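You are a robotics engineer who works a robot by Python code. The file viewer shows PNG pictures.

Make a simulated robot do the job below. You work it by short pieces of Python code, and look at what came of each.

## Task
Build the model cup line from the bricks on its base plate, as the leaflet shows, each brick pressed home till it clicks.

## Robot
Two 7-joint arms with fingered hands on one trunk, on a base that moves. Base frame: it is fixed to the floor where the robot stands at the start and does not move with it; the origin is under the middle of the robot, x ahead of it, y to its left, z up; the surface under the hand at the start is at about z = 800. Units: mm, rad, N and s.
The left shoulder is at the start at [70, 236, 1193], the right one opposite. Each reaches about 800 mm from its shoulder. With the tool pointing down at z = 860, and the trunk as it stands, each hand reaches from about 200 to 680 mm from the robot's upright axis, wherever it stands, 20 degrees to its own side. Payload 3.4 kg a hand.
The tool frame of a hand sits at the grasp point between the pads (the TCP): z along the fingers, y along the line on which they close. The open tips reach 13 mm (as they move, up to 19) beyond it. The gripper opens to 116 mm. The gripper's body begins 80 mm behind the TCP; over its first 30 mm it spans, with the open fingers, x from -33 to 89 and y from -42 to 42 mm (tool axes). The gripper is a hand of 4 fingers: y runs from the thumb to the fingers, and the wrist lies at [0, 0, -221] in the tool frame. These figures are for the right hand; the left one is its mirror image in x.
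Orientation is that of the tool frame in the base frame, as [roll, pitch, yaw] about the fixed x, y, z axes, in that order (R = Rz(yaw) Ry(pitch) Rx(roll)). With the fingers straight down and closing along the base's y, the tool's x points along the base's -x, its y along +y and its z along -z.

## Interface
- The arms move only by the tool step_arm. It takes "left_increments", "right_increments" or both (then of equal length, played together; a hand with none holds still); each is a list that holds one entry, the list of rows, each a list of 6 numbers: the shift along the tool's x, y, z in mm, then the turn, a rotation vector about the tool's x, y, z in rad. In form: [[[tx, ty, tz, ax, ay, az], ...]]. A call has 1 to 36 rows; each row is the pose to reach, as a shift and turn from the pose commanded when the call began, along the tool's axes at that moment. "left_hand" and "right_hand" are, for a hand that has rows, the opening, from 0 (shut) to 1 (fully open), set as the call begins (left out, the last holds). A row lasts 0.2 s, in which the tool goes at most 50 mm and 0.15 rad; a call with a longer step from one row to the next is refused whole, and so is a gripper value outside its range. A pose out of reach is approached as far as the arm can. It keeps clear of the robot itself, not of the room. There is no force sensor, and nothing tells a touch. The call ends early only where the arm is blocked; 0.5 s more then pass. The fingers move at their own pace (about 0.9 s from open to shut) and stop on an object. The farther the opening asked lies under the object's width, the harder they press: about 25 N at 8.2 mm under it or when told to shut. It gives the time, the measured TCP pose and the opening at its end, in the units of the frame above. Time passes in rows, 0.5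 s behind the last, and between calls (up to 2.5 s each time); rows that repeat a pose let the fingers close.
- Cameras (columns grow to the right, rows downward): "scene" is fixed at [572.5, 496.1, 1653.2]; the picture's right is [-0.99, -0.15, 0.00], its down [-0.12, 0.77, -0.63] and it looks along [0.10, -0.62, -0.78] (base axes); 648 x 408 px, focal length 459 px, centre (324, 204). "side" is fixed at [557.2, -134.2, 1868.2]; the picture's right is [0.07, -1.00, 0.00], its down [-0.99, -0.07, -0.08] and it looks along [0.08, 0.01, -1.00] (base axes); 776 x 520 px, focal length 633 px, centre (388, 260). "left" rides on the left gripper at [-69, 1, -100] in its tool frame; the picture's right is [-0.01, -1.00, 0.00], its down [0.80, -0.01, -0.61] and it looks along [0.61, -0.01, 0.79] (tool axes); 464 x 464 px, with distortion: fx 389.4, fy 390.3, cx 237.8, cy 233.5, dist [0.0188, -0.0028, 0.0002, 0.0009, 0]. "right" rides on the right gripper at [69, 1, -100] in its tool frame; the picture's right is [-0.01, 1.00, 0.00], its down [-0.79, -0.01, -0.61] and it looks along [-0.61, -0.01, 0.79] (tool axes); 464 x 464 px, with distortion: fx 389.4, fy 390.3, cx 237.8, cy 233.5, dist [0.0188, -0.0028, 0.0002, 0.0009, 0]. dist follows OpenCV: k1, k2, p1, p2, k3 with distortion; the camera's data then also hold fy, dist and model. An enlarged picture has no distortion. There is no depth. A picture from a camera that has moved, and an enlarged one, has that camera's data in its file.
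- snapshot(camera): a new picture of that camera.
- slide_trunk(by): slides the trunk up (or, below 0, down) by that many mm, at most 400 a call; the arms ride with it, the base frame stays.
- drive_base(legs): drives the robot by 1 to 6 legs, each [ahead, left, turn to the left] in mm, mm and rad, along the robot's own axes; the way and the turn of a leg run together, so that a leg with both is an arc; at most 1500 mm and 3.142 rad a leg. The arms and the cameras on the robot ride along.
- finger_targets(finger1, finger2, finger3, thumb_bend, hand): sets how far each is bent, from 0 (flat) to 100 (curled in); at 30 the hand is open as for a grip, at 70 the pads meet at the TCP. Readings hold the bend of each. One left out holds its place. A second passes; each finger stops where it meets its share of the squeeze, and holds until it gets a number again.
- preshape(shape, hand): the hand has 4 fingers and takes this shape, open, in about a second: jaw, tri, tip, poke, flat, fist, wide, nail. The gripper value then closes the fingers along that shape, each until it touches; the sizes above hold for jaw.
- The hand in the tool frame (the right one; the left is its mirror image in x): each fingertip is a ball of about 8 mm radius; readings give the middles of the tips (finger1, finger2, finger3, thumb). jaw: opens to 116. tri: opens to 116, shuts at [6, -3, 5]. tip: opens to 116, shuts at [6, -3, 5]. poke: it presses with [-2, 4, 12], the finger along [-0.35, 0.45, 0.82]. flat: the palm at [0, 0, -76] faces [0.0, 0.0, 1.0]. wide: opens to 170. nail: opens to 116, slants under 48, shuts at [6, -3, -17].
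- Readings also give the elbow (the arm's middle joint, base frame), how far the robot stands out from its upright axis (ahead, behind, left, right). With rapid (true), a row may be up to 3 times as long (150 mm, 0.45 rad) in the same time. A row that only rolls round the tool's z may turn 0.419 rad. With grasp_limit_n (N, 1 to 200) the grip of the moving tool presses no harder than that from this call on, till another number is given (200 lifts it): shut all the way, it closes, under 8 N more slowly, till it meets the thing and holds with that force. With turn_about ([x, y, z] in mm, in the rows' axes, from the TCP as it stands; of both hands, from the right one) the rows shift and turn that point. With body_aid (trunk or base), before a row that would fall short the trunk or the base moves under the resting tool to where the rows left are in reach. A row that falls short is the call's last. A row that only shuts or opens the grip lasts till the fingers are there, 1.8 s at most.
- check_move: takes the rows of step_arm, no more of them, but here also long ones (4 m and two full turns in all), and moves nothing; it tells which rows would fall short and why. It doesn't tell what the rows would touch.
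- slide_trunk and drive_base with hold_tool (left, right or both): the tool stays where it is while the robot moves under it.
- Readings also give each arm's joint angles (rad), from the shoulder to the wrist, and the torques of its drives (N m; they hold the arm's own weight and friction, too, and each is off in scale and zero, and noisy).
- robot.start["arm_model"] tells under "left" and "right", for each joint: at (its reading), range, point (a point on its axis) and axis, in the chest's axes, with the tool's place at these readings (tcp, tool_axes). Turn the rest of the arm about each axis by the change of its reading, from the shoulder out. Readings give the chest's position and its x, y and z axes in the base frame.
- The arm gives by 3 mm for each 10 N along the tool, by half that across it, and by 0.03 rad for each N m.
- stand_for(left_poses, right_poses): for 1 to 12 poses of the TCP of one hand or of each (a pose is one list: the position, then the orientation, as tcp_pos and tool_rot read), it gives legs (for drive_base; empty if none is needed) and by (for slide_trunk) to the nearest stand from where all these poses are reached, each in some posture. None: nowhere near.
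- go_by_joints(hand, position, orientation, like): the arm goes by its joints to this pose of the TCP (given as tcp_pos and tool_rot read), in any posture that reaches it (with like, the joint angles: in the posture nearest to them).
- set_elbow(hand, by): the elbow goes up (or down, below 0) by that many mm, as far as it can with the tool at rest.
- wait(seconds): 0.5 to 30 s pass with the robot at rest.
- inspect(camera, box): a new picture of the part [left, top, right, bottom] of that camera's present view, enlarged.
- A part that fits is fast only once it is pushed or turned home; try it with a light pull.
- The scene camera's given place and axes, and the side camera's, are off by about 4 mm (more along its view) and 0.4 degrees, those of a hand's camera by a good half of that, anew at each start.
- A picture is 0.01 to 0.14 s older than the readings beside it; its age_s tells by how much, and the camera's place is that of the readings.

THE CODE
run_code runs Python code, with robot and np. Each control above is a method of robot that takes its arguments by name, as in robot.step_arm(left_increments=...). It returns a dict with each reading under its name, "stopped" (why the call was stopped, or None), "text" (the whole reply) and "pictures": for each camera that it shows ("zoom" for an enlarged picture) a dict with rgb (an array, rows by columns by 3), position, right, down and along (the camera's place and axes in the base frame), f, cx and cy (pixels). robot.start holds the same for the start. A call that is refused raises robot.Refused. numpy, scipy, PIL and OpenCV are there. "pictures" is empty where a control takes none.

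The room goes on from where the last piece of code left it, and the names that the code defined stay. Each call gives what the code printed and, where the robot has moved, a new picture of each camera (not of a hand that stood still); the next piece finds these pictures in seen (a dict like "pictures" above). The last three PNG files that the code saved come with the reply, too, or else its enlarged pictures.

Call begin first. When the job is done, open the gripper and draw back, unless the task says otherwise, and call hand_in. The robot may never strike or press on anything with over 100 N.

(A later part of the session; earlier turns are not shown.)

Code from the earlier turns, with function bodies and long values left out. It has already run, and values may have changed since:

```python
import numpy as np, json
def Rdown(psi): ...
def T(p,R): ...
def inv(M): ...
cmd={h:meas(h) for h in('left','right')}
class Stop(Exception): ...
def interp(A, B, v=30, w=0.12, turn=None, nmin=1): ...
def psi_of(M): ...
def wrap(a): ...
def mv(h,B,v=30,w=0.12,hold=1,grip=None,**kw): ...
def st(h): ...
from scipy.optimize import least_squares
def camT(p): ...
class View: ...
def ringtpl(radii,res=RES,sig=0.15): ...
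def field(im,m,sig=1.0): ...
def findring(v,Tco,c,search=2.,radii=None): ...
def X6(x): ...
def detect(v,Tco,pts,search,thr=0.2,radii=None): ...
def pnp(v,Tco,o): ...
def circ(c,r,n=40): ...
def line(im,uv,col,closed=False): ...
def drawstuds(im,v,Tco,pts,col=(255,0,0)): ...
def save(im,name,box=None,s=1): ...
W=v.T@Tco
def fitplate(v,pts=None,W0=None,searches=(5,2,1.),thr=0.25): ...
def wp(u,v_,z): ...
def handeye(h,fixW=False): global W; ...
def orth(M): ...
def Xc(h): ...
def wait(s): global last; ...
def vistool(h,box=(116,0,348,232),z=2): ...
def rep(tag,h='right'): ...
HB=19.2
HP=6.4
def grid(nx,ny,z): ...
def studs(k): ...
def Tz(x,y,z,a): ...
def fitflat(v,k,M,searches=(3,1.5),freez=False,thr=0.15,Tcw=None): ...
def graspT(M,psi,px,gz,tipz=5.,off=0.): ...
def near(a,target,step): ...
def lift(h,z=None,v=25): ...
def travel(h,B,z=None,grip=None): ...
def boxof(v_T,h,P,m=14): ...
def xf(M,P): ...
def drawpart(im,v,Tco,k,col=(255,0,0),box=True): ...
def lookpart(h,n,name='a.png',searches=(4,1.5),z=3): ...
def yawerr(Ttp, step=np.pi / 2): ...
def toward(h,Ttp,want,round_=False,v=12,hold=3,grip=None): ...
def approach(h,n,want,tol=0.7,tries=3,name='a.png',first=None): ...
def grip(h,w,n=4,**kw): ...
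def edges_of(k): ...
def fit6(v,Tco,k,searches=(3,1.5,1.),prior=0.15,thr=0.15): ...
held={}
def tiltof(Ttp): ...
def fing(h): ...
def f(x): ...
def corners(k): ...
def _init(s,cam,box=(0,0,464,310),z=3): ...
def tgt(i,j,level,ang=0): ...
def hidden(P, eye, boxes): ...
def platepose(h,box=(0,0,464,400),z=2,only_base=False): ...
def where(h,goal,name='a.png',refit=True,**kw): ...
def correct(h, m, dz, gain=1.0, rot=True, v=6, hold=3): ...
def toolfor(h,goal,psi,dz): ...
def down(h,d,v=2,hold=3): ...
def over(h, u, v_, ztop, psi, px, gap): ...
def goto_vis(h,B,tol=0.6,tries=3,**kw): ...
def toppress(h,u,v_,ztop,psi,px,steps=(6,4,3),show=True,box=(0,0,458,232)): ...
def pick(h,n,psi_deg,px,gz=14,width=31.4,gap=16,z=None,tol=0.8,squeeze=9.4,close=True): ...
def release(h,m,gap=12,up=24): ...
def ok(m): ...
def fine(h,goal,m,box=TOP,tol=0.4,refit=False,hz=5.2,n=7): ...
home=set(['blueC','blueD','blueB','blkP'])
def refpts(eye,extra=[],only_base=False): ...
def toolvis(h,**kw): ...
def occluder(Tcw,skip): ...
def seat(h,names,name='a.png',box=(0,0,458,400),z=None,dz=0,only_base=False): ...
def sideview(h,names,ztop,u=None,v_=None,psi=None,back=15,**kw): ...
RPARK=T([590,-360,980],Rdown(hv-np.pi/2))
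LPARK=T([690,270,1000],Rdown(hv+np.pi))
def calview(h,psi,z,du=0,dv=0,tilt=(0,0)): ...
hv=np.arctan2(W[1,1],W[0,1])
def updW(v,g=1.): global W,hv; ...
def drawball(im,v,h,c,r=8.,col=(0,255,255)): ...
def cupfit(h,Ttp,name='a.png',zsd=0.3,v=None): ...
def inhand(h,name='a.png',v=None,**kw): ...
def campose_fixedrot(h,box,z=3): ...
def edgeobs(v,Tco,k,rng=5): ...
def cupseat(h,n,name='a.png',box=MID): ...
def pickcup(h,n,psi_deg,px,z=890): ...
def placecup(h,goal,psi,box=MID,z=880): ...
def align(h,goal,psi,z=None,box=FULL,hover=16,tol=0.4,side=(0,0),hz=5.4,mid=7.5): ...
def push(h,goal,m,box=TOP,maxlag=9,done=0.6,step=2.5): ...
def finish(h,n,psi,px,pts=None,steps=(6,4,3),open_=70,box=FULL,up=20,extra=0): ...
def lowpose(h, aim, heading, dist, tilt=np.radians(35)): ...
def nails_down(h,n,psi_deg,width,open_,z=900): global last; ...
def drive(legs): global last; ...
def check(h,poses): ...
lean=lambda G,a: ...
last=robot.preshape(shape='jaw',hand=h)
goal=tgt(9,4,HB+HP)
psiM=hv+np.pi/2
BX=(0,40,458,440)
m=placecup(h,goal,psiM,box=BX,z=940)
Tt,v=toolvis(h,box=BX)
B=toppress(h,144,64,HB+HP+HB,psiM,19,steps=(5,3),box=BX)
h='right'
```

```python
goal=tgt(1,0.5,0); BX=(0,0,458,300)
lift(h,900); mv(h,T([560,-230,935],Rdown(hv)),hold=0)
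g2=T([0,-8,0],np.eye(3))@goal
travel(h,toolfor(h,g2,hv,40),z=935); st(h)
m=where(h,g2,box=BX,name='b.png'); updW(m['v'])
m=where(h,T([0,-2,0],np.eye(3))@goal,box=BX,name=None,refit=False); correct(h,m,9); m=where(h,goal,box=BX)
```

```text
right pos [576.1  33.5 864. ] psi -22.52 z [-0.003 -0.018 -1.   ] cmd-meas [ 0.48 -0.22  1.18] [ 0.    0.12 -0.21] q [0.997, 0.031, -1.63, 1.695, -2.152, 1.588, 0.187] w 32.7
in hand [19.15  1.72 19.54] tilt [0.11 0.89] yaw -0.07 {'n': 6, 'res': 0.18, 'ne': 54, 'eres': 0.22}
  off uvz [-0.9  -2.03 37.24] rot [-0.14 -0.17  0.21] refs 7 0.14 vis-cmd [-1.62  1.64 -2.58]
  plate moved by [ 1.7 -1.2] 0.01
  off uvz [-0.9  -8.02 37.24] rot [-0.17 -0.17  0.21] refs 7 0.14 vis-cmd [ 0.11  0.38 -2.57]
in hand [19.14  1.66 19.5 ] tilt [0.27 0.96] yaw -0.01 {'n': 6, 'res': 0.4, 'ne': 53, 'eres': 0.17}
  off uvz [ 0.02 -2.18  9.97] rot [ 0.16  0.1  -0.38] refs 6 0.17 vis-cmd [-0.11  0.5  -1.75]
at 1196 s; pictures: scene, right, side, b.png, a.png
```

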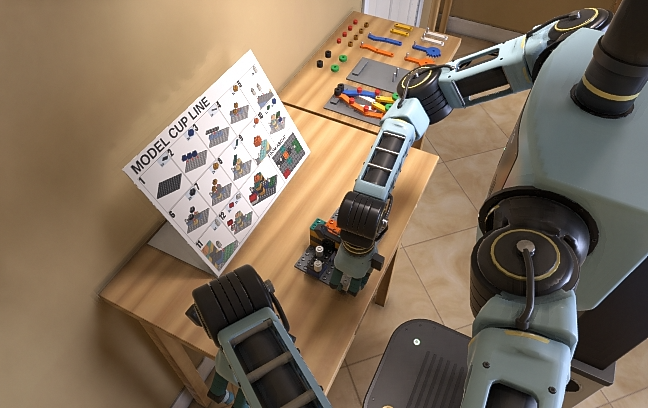

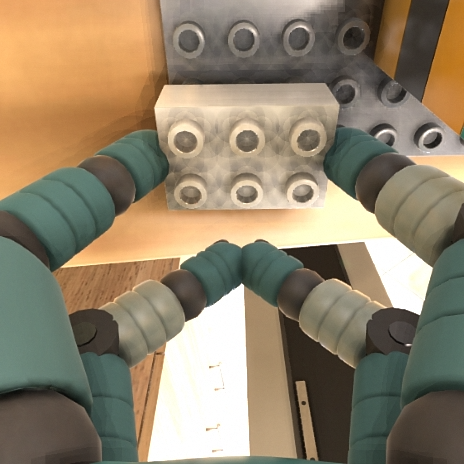

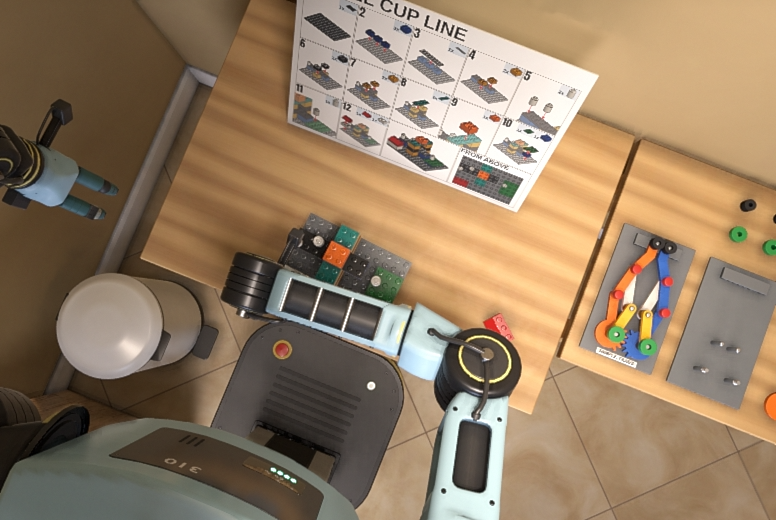

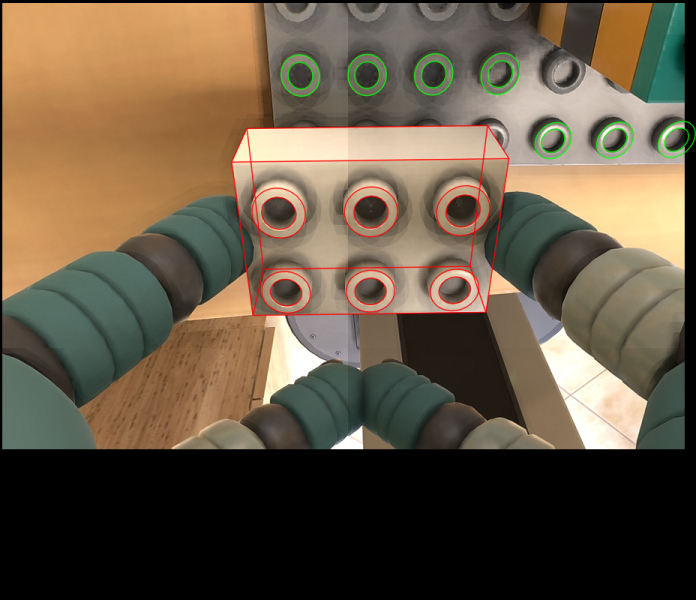

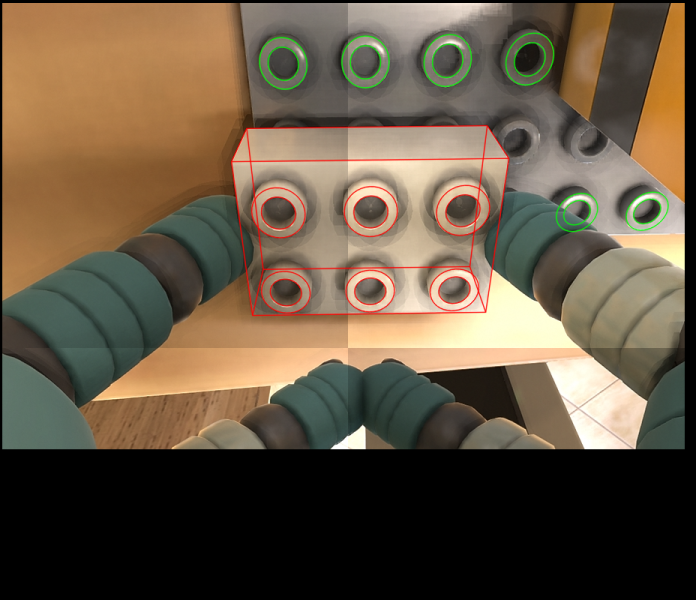

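```python
def pnp(v,Tco,o):
    P=np.array([a[0] for a in o]);U=np.array([a[1] for a in o]); c=P.mean(0); up=v.T[2,:3]
    g=lambda x:Tco@T(c,np.eye(3))@X6(x)
    f=lambda x:np.r_[(v.p(g(x),P-c)-U).ravel(),(g(x)[:3,2]-up)/0.0015*0.25]
    s=least_squares(f,np.zeros(6),loss='soft_l1',f_scale=0.5,x_scale=[1,1,1,.01,.01,.01])
    return g(s.x)@T(-c,np.eye(3)),np.linalg.norm(s.fun[:-3].reshape(-1,2),axis=1)
BX=(120,0,464,232)
m=where(h,goal,box=BX,name=None,refit=False)
m=fine(h,goal,m,box=BX,hz=5.5)
m=push(h,goal,m,box=BX,done=1.0,maxlag=9); inhand(h)
```

```text
off uvz [ 0.02 -2.19  9.85] rot [ 0.33  0.01 -0.39] refs 6 0.18 vis-cmd [-0.17  0.56 -1.92]
  off uvz [-0.63 -0.08  4.74] rot [-0.14 -0.33  0.13] refs 6 0.13 vis-cmd [ 0.36  1.1  -2.64]
  off uvz [-0.61 -0.32  5.4 ] rot [-0.08  0.34  0.09] refs 5 0.07 vis-cmd [ 0.23  1.47 -2.7 ]
  off uvz [0.23 0.27 6.01] rot [ 0.28 -0.04  0.1 ] refs 4 0.09 vis-cmd [ 0.31  0.95 -2.29]
in hand [19.12  1.8  19.47] tilt [0.57 0.76] yaw 0.05 {'n': 6, 'res': 0.32, 'ne': 53, 'eres': 0.16}
  off uvz [ 0.84 -0.06  4.15] rot [ 0.03 -0.29  0.01] refs 5 0.11 vis-cmd [-0.17  0.67 -0.8 ]
in hand [19.24  1.88 19.09] tilt [0.12 0.53] yaw -0.03 {'n': 6, 'res': 0.28, 'ne': 54, 'eres': 0.18}
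  off uvz [0.02 0.   3.06] rot [ 0.61 -0.44 -0.04] refs 5 0.12 vis-cmd [0.11 1.54 0.2 ]
in hand [19.    1.8  18.84] tilt [0.83 0.47] yaw 0.04 {'n': 6, 'res': 0.33, 'ne': 54, 'eres': 0.16}
  off uvz [-0.02 -0.01  2.91] rot [ 0.02 -0.51 -0.08] refs 6 0.11 vis-cmd [0.27 1.41 2.25]
in hand [18.89  1.77 18.66] tilt [1.1  0.42] yaw 0.01 {'n': 6, 'res': 0.17, 'ne': 54, 'eres': 0.24}
  off uvz [ 0.01 -0.06  0.05] rot [-0.13 -0.59 -0.05] refs 5 0.10 vis-cmd [0.26 1.36 1.68]
in hand [18.89  1.77 18.66] tilt [1.09 0.44] yaw 0.02 {'n': 6, 'res': 0.24, 'ne': 54, 'eres': 0.21}
at 1203 s; pictures: scene, right, side, a.png
```

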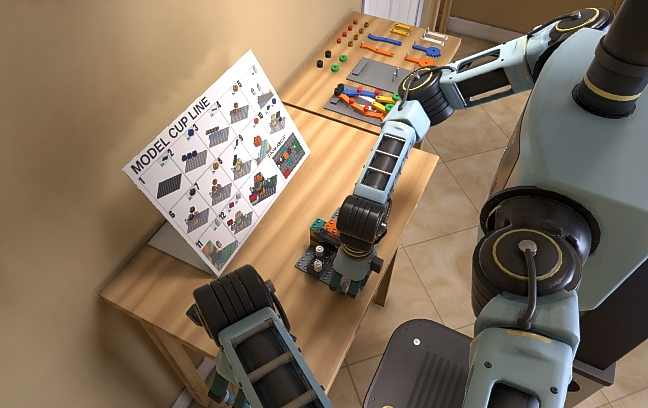

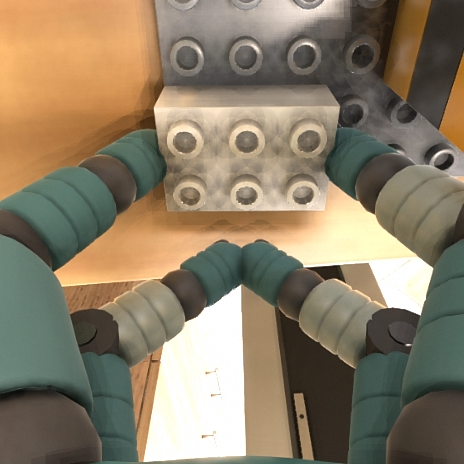

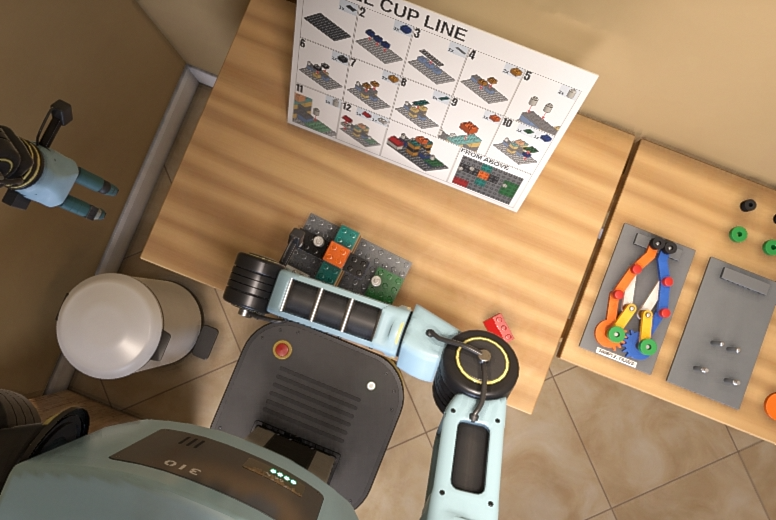

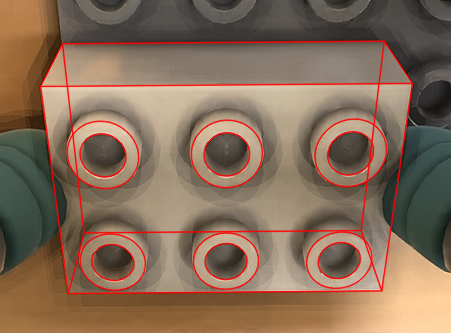

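```python
release(h,m,gap=12,up=26); grip(h,0,5)
B=toppress(h,16,8,HB,hv,19,steps=(7,4,3),box=(0,0,464,232)); down(h,-22,v=5,hold=1)
mv(h,T(wp(-12,0,62),Rdown(hv)),v=12,hold=0,grip=0.5); mv(h,T(wp(-15,22,70),Rdown(hv)),v=12,hold=4)
out=seat(h,['white'],box=(116,0,464,232))
```

```text
press: tcp [ 0.34  0.17 -3.09] lag 1.35 tips [[18.3, 5.8, 4.6], [18.2, -3.0, 3.7]]
  press: tcp [ 0.31  0.3  -3.61] lag 4.83 tips [[19.1, 5.4, 3.4], [18.2, -3.0, 3.7]]
  press: tcp [ 0.3   0.29 -3.81] lag 7.63 tips [[19.1, 5.4, 3.4], [18.2, -3.0, 3.7]]
  seat white off [0.02 0.02 0.17] rot [-0.24  0.09  0.05] corners [0.27 0.2  0.07 0.14] studs [0.09 0.   0.07 0.02 0.06] {'n': 5, 'res': 0.1, 'ne': 43, 'eres': 0.15} refs 10
at 1220 s; pictures: scene, right, side, a.png
```

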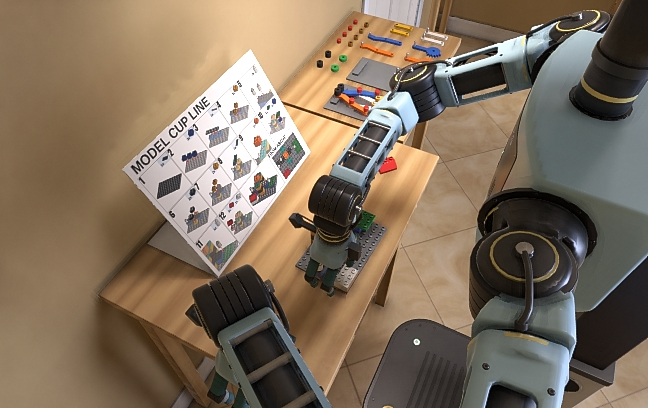

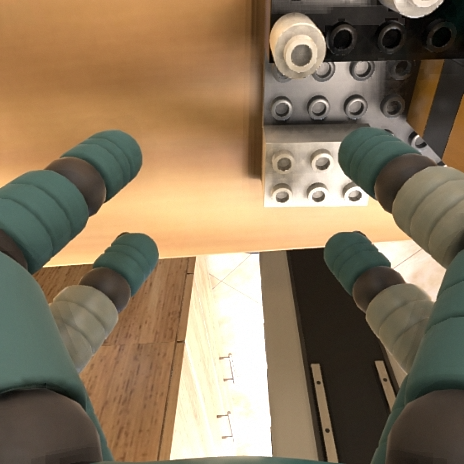

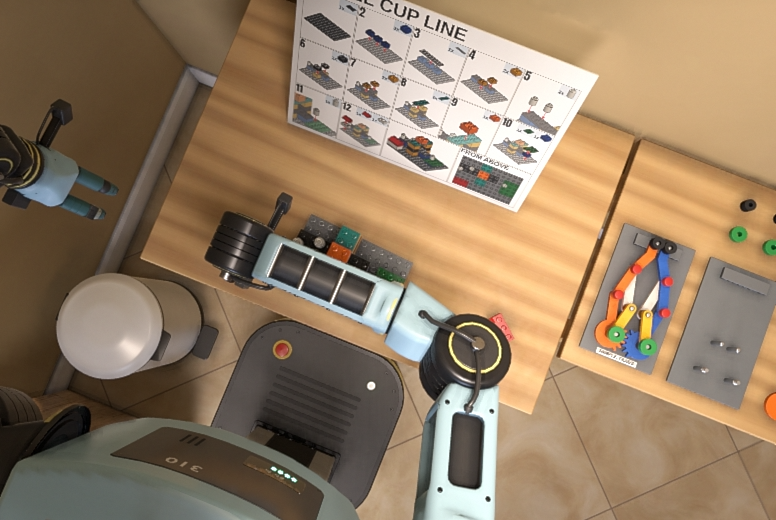

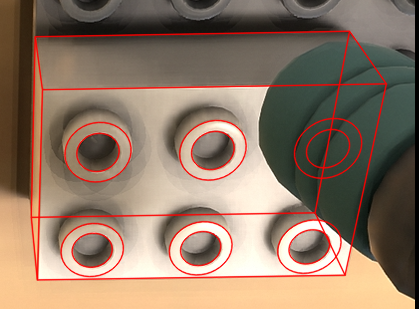

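```python
home.add('white')
pick(h,'red',-58.3,17.5,gz=14,width=47.4,gap=14,z=935); st(h)
grip(h,0,6); fing(h); inhand(h)
```

```text
red in tool [16.88  0.58 44.09] world [ 537.6 -328.1  800.5] yaw -148.43 n 3 res 0.14 dz 1.05
red in tool [17.29 -0.49 26.74] world [ 538.6 -327.4  799.2] yaw -148.35 n 3 res 0.08 dz -0.24
red in tool [17.2  -0.75 18.5 ] world [ 537.9 -327.4  800.6] yaw -148.45 n 3 res 0.18 dz 1.14
tips [[18.4, 31.1, 5.2], [-18.9, 17.5, 2.0], [-18.8, -18.2, 2.0], [17.1, -27.6, 4.6]] w 37.6 [54.0, 64.0, 64.0, 56.0]
in hand [17.1   1.43 17.98] tilt [0.2  0.42] yaw -0.17 {'n': 3, 'res': 0.27, 'ne': 41, 'eres': 0.25}
right pos [ 528.3 -313.8  842.2] psi -58.44 z [ 0.001 -0.002 -1.   ] cmd-meas [0.31 0.96 2.42] [0.12 0.03 0.24] q [0.789, 1.187, -1.339, 2.1, -2.08, 1.288, 0.084] w 37.6
tips [[19.0, 29.6, 5.7], [-19.0, 5.1, -1.7], [-19.0, -5.3, -1.9], [17.9, -27.0, 3.8]] w 33.0 [55.0, 73.0, 73.0, 57.0]
in hand [17.09  1.93 17.8 ] tilt [0.23 1.03] yaw -0.16 {'n': 3, 'res': 0.31, 'ne': 41, 'eres': 0.42}
at 1235 s; pictures: scene, right, side, a.png
```

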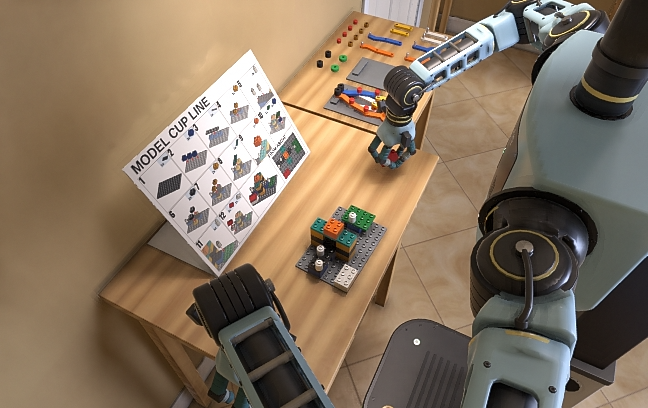

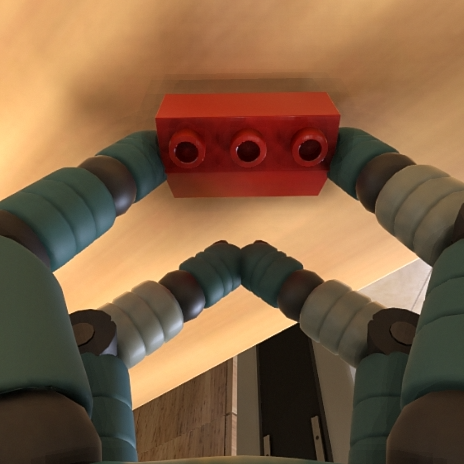

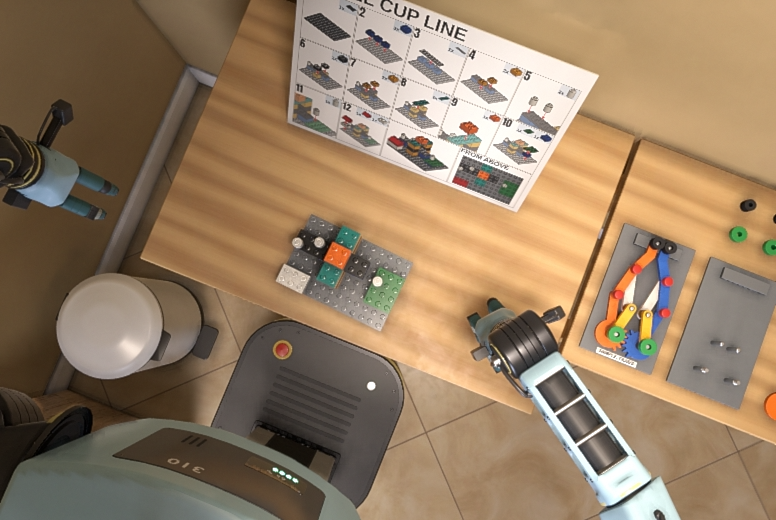

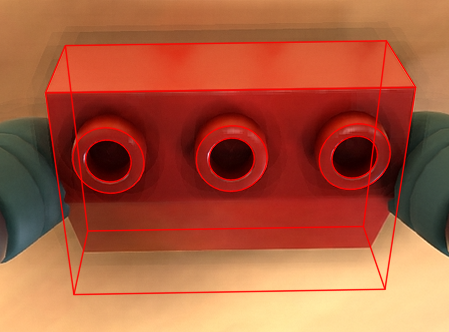

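```python
goal=tgt(1,0.5,HB); BX=(120,0,464,232)
lift(h,900); mv(h,T([560,-230,935],Rdown(hv)),hold=0)
g2=T([0,-8,0],np.eye(3))@goal
travel(h,toolfor(h,g2,hv,25),z=935)
m=where(h,g2,box=BX,name=None); updW(m['v'])
m=where(h,T([0,-1,0],np.eye(3))@goal,box=BX,name=None,refit=False); correct(h,m,8); m=where(h,goal,box=BX,name='b.png')
m=fine(h,goal,m,box=BX,hz=5.5); inhand(h)
```

```text
in hand [17.22  1.83 17.74] tilt [0.3  0.94] yaw -0.12 {'n': 3, 'res': 0.11, 'ne': 41, 'eres': 0.29}
  off uvz [-4.36 -0.36 21.44] rot [ 0.16 -0.05 -0.59] refs 11 0.34 vis-cmd [ 1.2   4.28 -3.69]
  plate moved by [-1.8 -2.6] 0.63
  off uvz [-4.37 -7.34 21.47] rot [ 0.17 -0.05 -0.6 ] refs 11 0.38 vis-cmd [-1.66  1.3  -3.66]
in hand [17.21  1.81 17.82] tilt [0.28 1.02] yaw -0.12 {'n': 3, 'res': 0.12, 'ne': 41, 'eres': 0.29}
  off uvz [ 0.03 -0.3   8.24] rot [-0.02 -0.1  -0.02] refs 4 0.12 vis-cmd [-1.    1.03 -3.34]
  off uvz [0.49 0.24 6.67] rot [-0.05 -0.09 -0.01] refs 4 0.12 vis-cmd [-0.86  0.49 -2.16]
  off uvz [0.03 0.15 5.13] rot [-0.02  0.02 -0.02] refs 4 0.20 vis-cmd [-0.73  0.57 -2.52]
in hand [17.21  1.81 17.79] tilt [0.28 0.99] yaw -0.11 {'n': 3, 'res': 0.17, 'ne': 41, 'eres': 0.27}
at 1245 s; pictures: scene, right, side, b.png, a.png
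```

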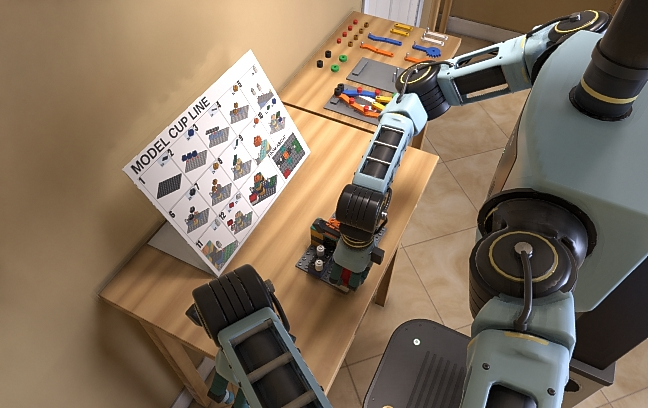

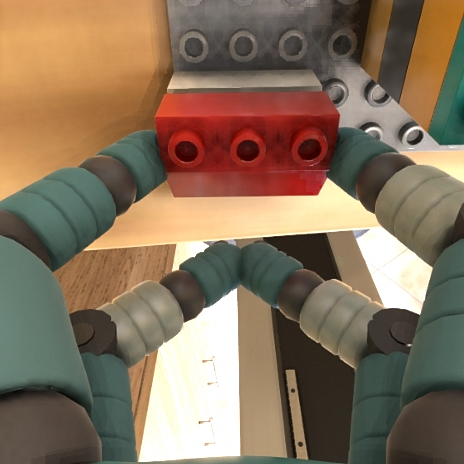

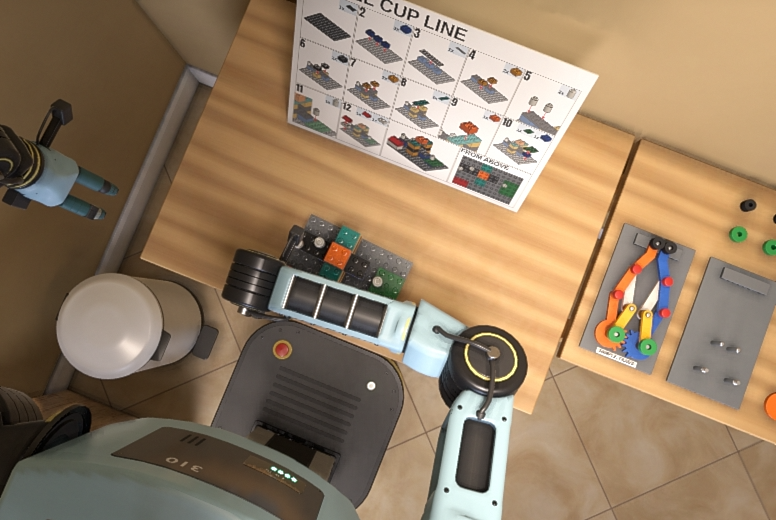

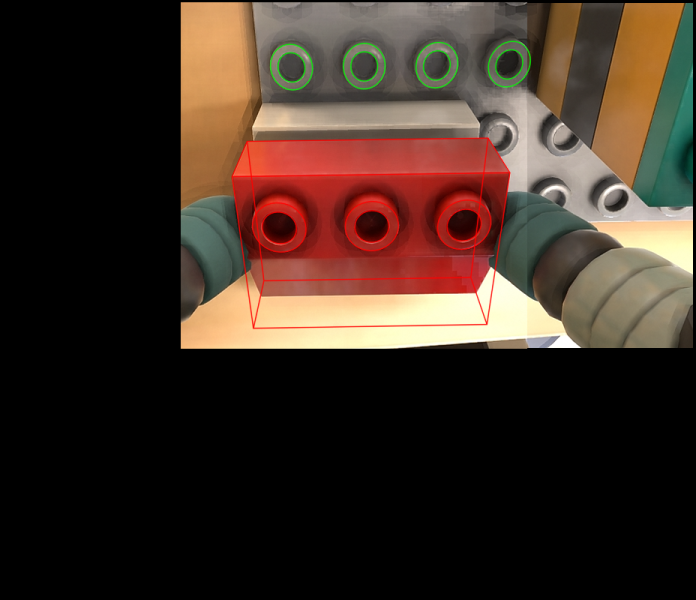

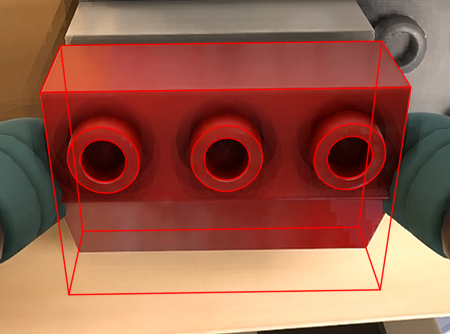

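```python
import inspect as _i
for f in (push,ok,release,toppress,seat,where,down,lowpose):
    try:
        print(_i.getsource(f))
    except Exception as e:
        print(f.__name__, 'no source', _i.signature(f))
print(m)
print(goal)
st()
```

```text
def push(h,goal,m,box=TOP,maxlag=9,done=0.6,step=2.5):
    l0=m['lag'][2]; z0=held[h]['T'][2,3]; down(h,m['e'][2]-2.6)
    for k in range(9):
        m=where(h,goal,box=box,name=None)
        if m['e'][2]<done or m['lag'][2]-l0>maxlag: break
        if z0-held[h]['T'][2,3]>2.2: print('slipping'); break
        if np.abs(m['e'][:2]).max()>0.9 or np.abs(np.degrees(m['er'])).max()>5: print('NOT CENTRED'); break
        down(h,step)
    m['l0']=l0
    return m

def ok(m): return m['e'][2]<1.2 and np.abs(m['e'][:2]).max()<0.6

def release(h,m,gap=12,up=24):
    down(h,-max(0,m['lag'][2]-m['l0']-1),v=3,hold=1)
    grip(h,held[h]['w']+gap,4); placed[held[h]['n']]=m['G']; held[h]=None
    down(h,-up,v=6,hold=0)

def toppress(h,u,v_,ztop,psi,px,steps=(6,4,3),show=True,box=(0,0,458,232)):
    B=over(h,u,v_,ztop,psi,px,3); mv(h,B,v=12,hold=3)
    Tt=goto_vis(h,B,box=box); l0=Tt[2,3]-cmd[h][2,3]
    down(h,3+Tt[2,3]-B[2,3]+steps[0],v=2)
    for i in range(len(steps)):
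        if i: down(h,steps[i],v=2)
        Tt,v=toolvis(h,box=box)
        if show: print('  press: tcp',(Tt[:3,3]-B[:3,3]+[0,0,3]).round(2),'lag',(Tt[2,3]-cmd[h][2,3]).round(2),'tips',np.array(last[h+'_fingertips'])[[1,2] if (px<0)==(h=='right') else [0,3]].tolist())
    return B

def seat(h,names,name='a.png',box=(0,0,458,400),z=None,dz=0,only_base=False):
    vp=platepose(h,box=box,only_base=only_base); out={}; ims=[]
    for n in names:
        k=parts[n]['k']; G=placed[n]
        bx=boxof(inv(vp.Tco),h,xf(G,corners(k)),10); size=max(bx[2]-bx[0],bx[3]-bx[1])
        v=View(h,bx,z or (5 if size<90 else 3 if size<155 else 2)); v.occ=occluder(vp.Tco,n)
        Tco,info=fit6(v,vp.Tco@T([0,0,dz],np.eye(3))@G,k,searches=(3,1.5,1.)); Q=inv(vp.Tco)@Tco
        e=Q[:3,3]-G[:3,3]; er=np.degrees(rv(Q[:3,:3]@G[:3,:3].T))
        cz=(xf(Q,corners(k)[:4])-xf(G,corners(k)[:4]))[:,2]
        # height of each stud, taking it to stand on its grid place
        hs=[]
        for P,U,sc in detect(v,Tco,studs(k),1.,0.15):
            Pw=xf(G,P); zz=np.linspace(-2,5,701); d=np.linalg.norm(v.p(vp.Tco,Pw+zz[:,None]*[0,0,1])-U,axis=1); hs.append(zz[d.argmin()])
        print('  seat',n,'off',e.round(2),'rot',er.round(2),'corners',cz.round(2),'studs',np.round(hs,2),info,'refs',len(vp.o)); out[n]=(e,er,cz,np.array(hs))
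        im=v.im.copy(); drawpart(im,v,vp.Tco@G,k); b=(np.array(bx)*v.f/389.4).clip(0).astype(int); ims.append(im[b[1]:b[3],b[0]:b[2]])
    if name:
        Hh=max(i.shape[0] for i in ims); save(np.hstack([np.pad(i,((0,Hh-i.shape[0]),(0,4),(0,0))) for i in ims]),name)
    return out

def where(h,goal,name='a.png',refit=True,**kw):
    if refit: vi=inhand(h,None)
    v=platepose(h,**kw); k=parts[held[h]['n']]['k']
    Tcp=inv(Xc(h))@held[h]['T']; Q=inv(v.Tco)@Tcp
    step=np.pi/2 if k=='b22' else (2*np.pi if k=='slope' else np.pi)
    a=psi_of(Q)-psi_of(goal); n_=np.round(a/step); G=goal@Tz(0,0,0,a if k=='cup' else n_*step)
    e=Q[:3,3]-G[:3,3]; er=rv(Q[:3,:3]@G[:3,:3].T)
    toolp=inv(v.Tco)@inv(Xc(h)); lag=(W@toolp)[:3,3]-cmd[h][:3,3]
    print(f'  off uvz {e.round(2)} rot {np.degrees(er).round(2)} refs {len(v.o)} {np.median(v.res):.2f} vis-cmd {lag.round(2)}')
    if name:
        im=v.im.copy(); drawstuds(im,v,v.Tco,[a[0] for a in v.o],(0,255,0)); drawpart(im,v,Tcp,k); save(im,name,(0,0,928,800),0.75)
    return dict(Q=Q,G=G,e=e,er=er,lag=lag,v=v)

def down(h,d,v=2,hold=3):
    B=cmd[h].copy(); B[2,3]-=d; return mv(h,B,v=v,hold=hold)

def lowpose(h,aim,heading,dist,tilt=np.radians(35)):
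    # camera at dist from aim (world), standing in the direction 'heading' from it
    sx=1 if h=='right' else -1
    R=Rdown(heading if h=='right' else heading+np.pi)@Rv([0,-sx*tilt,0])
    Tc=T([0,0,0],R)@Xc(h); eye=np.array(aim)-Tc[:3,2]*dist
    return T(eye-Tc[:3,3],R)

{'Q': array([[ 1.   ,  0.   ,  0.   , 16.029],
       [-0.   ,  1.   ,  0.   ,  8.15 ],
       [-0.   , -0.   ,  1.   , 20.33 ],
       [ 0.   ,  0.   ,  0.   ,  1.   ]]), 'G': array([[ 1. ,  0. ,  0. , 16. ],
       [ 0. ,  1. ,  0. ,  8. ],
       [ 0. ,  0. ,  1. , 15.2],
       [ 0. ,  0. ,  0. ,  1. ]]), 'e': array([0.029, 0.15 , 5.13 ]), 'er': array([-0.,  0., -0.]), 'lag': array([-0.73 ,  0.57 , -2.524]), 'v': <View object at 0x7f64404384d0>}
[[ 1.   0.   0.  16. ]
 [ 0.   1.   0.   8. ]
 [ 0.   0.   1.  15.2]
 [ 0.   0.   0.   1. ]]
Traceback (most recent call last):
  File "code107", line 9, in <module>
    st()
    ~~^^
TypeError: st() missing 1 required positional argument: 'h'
at 1245 s; pictures: none, as the robot has not moved
```

```python
m=push(h,goal,m,box=BX,done=1.0,maxlag=9)
print(ok(m), m['e'], m['l0'], m['lag'])
m2=where(h,goal,box=BX)
```

```text
in hand [17.21  1.87 17.72] tilt [0.33 1.  ] yaw -0.11 {'n': 3, 'res': 0.12, 'ne': 41, 'eres': 0.33}
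  off uvz [-0.07  0.04  3.42] rot [-0.09 -0.19  0.08] refs 4 0.12 vis-cmd [-0.77  0.77 -1.8 ]
in hand [17.93  2.01 17.61] tilt [-1.32  0.05] yaw -0.38 {'n': 3, 'res': 0.15, 'ne': 40, 'eres': 0.75}
  off uvz [0.25 0.96 2.76] rot [ 1.7  -1.02  0.37] refs 4 0.11 vis-cmd [-0.7   0.51 -0.12]
NOT CENTRED
False [0.254 0.965 2.76 ] -2.5237429354866663 [-0.698  0.512 -0.116]
in hand [17.9   1.78 17.68] tilt [-1.3  0.6] yaw -0.22 {'n': 3, 'res': 0.03, 'ne': 41, 'eres': 0.78}
  off uvz [0.02 0.94 2.69] rot [ 1.68 -0.47  0.2 ] refs 4 0.11 vis-cmd [-0.7   0.51 -0.11]
at 1247 s; pictures: scene, side, a.png
```

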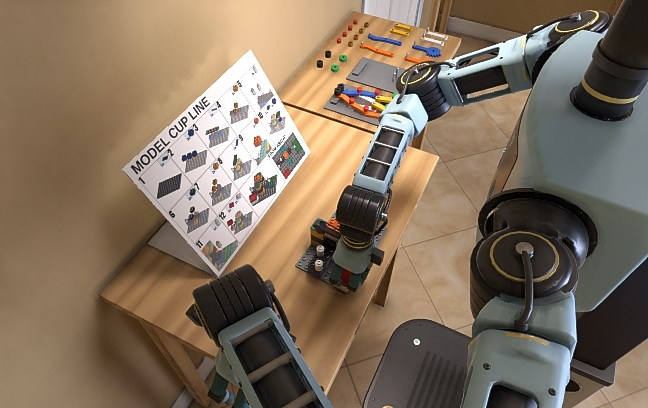

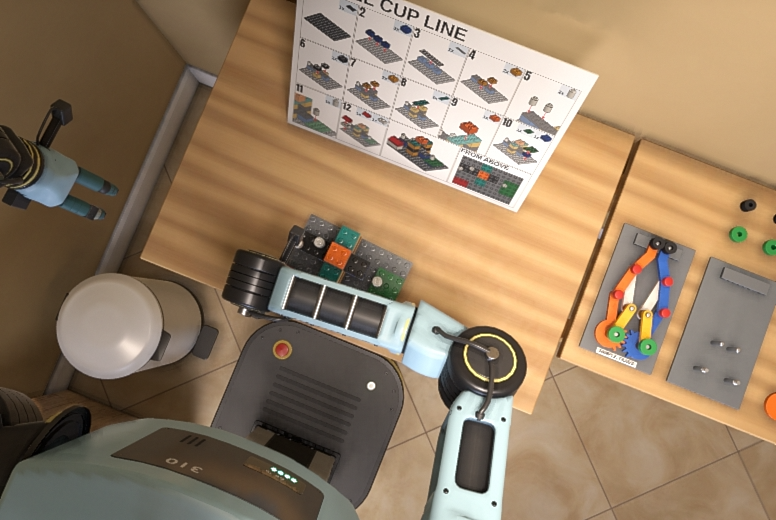

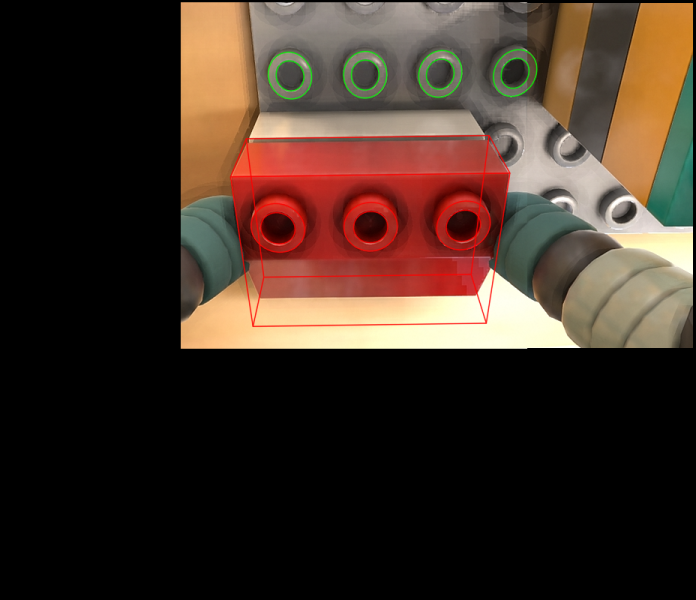

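```python
r=robot.inspect(camera='right',box=[150,50,350,130])
from PIL import Image
Image.fromarray(r['pictures']['zoom']['rgb']).save('a.png')
print(r['pictures']['zoom']['rgb'].shape)
print(last['right_fingertips'])
print(held[h]['T'].round(3))
```

```text
(464, 464, 3)
[[19.0, 29.6, 5.7], [-19.0, 5.1, -1.7], [-19.0, -5.3, -1.9], [17.9, -27.0, 3.8]]
[[ 0.004  1.    -0.023 17.905]
 [ 1.    -0.004  0.01   1.782]
 [ 0.01  -0.023 -1.    17.684]
 [ 0.     0.     0.     1.   ]]
at 1247 s; pictures: a.png
```

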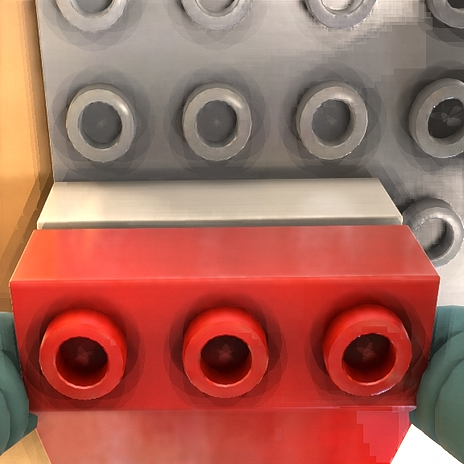

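```python
l0=m['l0']
for k in range(3):
    down(h,2.0)
    m=where(h,goal,box=BX)
    print('load lag',m['lag'][2]-l0)
    if m['e'][2]<1.0 or np.abs(np.degrees(m['er'])).max()>4.5 or np.abs(m['e'][:2]).max()>1.6: break
m['l0']=l0
```

```text
in hand [17.61  1.81 17.29] tilt [-0.36  0.52] yaw -0.2 {'n': 3, 'res': 0.06, 'ne': 40, 'eres': 0.8}
  off uvz [-0.02  0.76  2.32] rot [ 0.95 -0.59  0.19] refs 4 0.06 vis-cmd [-0.61  0.56  1.06]
load lag 3.585537160689455
in hand [16.83  1.92 16.78] tilt [2.65 0.15] yaw -0.24 {'n': 3, 'res': 0.09, 'ne': 41, 'eres': 0.63}
  off uvz [0.04 0.39 1.79] rot [-1.99 -0.79  0.15] refs 4 0.11 vis-cmd [-0.25  0.41  2.02]
load lag 4.540982420709042
in hand [16.52  1.79 16.57] tilt [3.02 0.34] yaw -0.21 {'n': 3, 'res': 0.14, 'ne': 40, 'eres': 0.45}
  off uvz [-0.    0.09  0.72] rot [-2.28 -0.46  0.14] refs 4 0.14 vis-cmd [-0.31  0.3   2.72]
load lag 5.241457992697519
at 1249 s; pictures: scene, right, side, a.png
```

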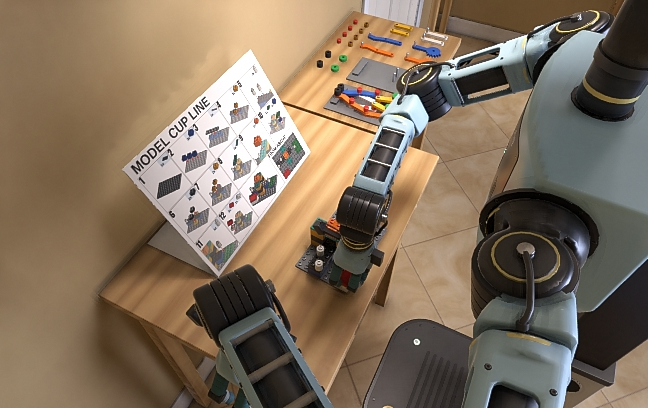

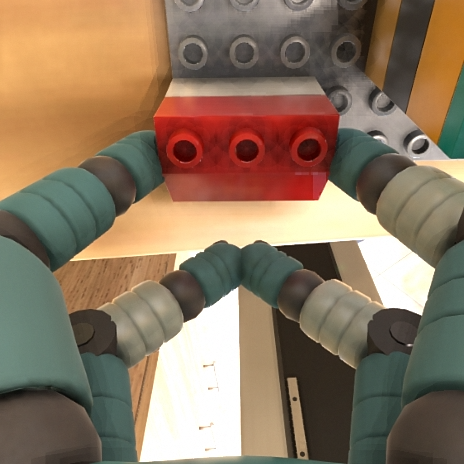

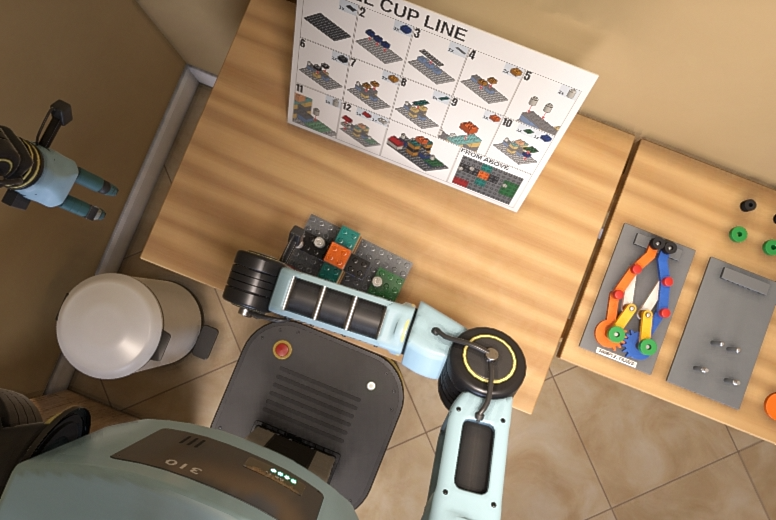

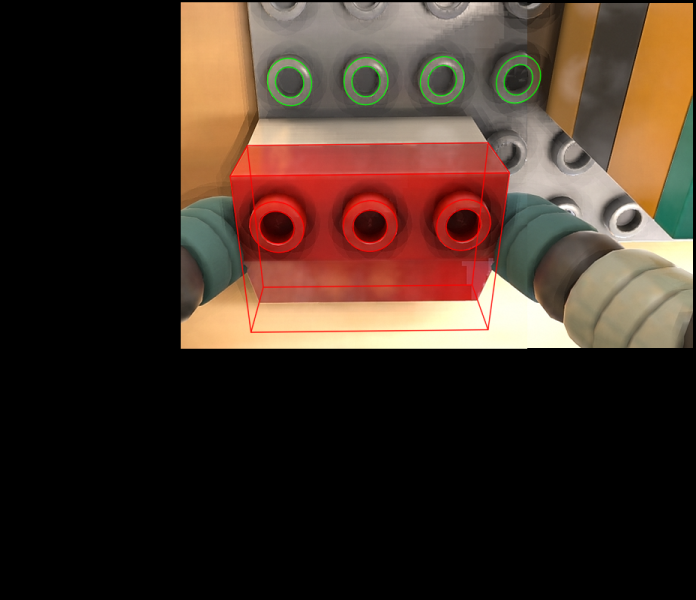

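```python
for k in range(2):
    down(h,2.0)
    m=where(h,goal,box=BX)
    print('load lag',m['lag'][2]-l0)
    if m['e'][2]<0.25 or np.abs(np.degrees(m['er'])).max()>4.5 or np.abs(m['e'][:2]).max()>1.0: break
m['l0']=l0
```

```text
in hand [16.88  1.97 16.31] tilt [0.98 0.68] yaw -0.25 {'n': 3, 'res': 0.19, 'ne': 41, 'eres': 0.25}
  off uvz [-0.01  0.03 -0.16] rot [-0.14 -0.14  0.19] refs 4 0.09 vis-cmd [-0.64  0.63  3.55]
load lag 6.06878193549187
at 1251 s; pictures: scene, side, a.png
```

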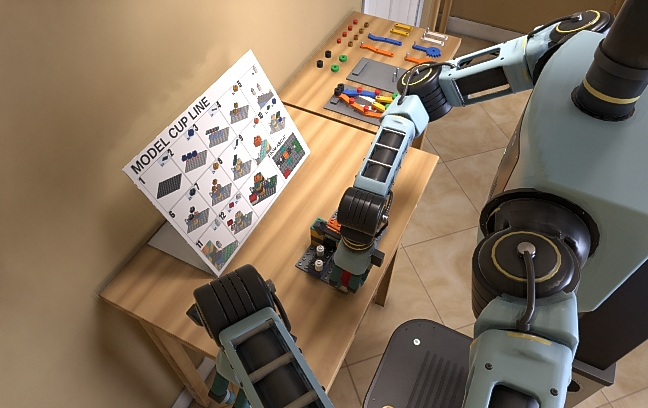

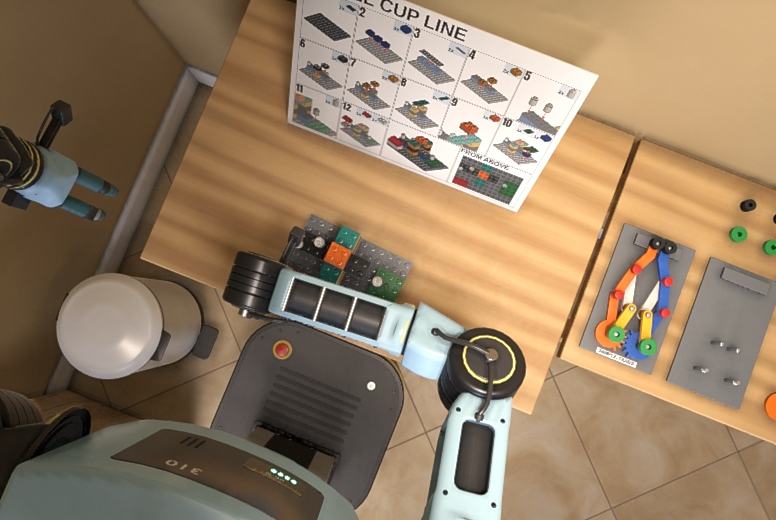

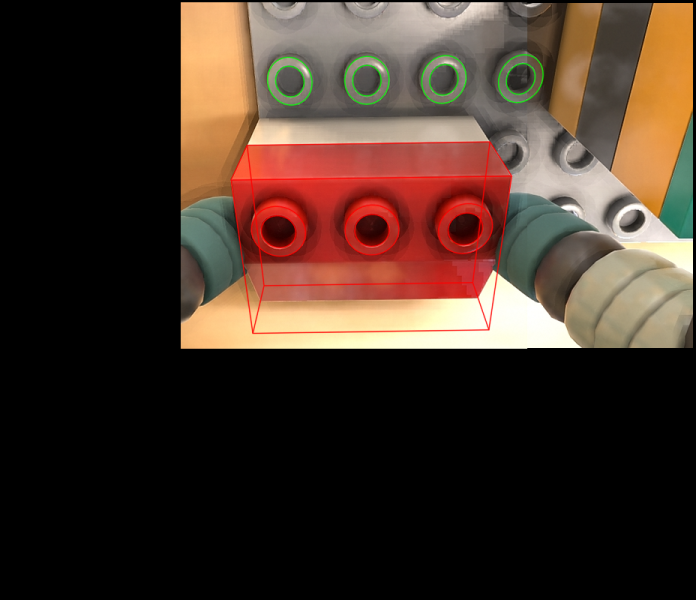

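```python
down(h,2.0); m=where(h,goal,box=BX,name=None); m['l0']=l0
print(ok(m))
if ok(m):
    release(h,m,gap=12,up=26)
    grip(h,0,5)
    B=toppress(h,16,14,2*HB,hv,19,steps=(6,4,2),box=(0,0,464,232))
    down(h,-24,v=5,hold=1)
print(cmd[h][:3,3])
```

```text
in hand [16.83  2.22 15.92] tilt [1.01 0.8 ] yaw -0.22 {'n': 3, 'res': 0.16, 'ne': 41, 'eres': 0.21}
  off uvz [-0.01  0.04 -0.18] rot [-0.1  -0.09  0.2 ] refs 4 0.09 vis-cmd [-0.51  0.85  5.1 ]
True
  press: tcp [ 0.31  0.25 -0.91] lag 2.32 tips [[18.6, 8.8, 3.7], [19.7, -0.9, 2.8]]
  press: tcp [ 0.62  0.87 -1.8 ] lag 5.43 tips [[19.4, 7.6, 5.4], [18.3, -1.1, 1.8]]
  press: tcp [ 0.68  1.37 -2.09] lag 7.14 tips [[19.4, 7.6, 5.4], [18.7, 0.5, 2.3]]
[588.487  21.784 876.014]
at 1266 s; pictures: scene, right, side, 3027_zoom.png, 3028_zoom.png, 3029_zoom.png
```

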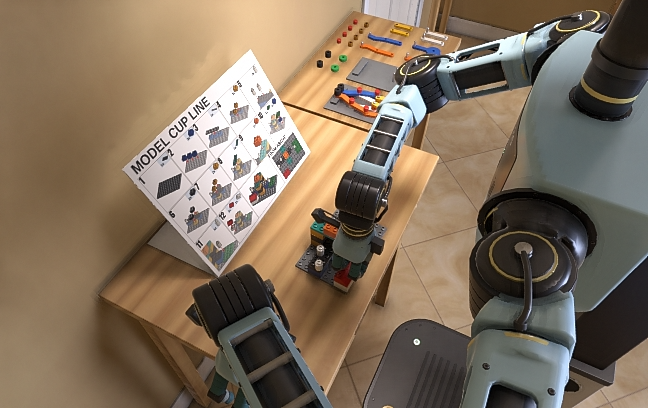

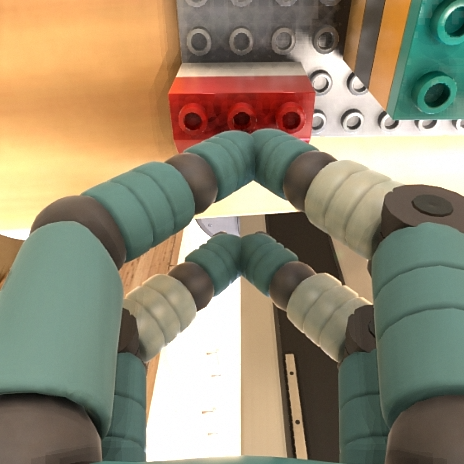

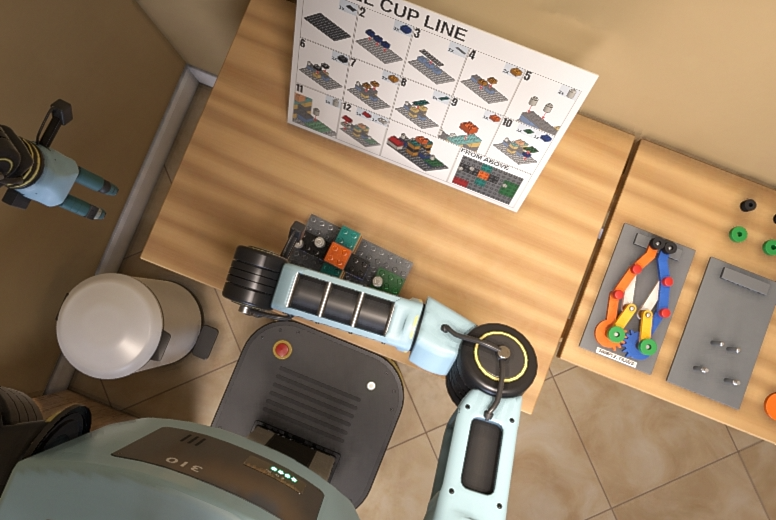

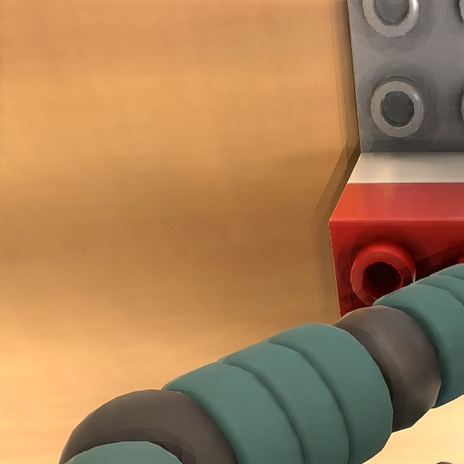

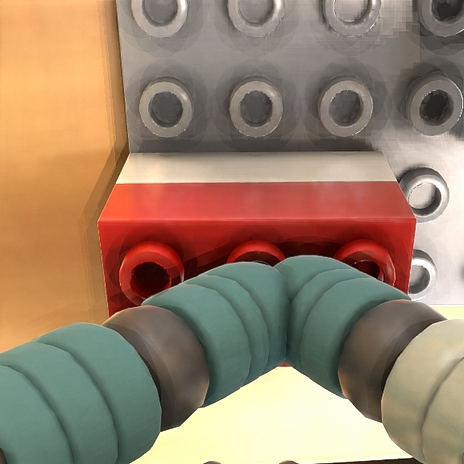

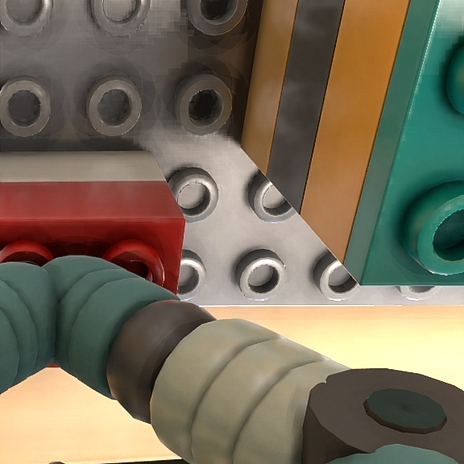

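```python
down(h,-80,v=15,hold=1)
print(RPARK,LPARK,hv,W)
for hh,aim,hd,d in [('left',wp(16,24,20),hv+np.pi/2,235),('left',wp(60,90,30),hv+np.pi/4,235),('right',wp(88,72,28),hv-np.pi/2,235),('right',wp(88,40,28),hv-np.pi*0.8,235)]:
    P=lowpose(hh,aim,hd,d); print(hh,P[:3,3].round(0),P[:3,2].round(2),'uvz',(inv(W)@P)[:3,3].round(0),'cam',(inv(W)@P@Xc(hh))[:3,3].round(0))
```

```text
[[  -0.353   -0.936    0.     590.   ]
 [  -0.936    0.353    0.    -360.   ]
 [   0.       0.      -1.     980.   ]
 [   0.       0.       0.       1.   ]] [[  -0.936    0.353    0.     690.   ]
 [   0.353    0.936    0.     270.   ]
 [   0.       0.      -1.    1000.   ]
 [   0.       0.       0.       1.   ]] -0.3850191457079905 [[ -0.376   0.927   0.    598.349]
 [ -0.927  -0.376   0.     34.787]
 [  0.      0.      1.    809.847]
 [  0.      0.      0.      1.   ]]
left [653. 116. 858.] [-0.22 -0.53 -0.82] uvz [-96.  20.  48.] cam [-208.   22.   91.]
left [761.  -7. 868.] [-0.53 -0.22 -0.82] uvz [-22. 166.  58.] cam [-100.  247.  101.]
right [ 590. -176.  868.] [ 0.22  0.53 -0.82] uvz [198.  71.  59.] cam [312.  71. 100.]
right [495. -87. 868.] [ 0.56  0.14 -0.82] uvz [152. -50.  59.] cam [ 219. -142.  100.]
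at 1268 s; pictures: scene, right, side
```

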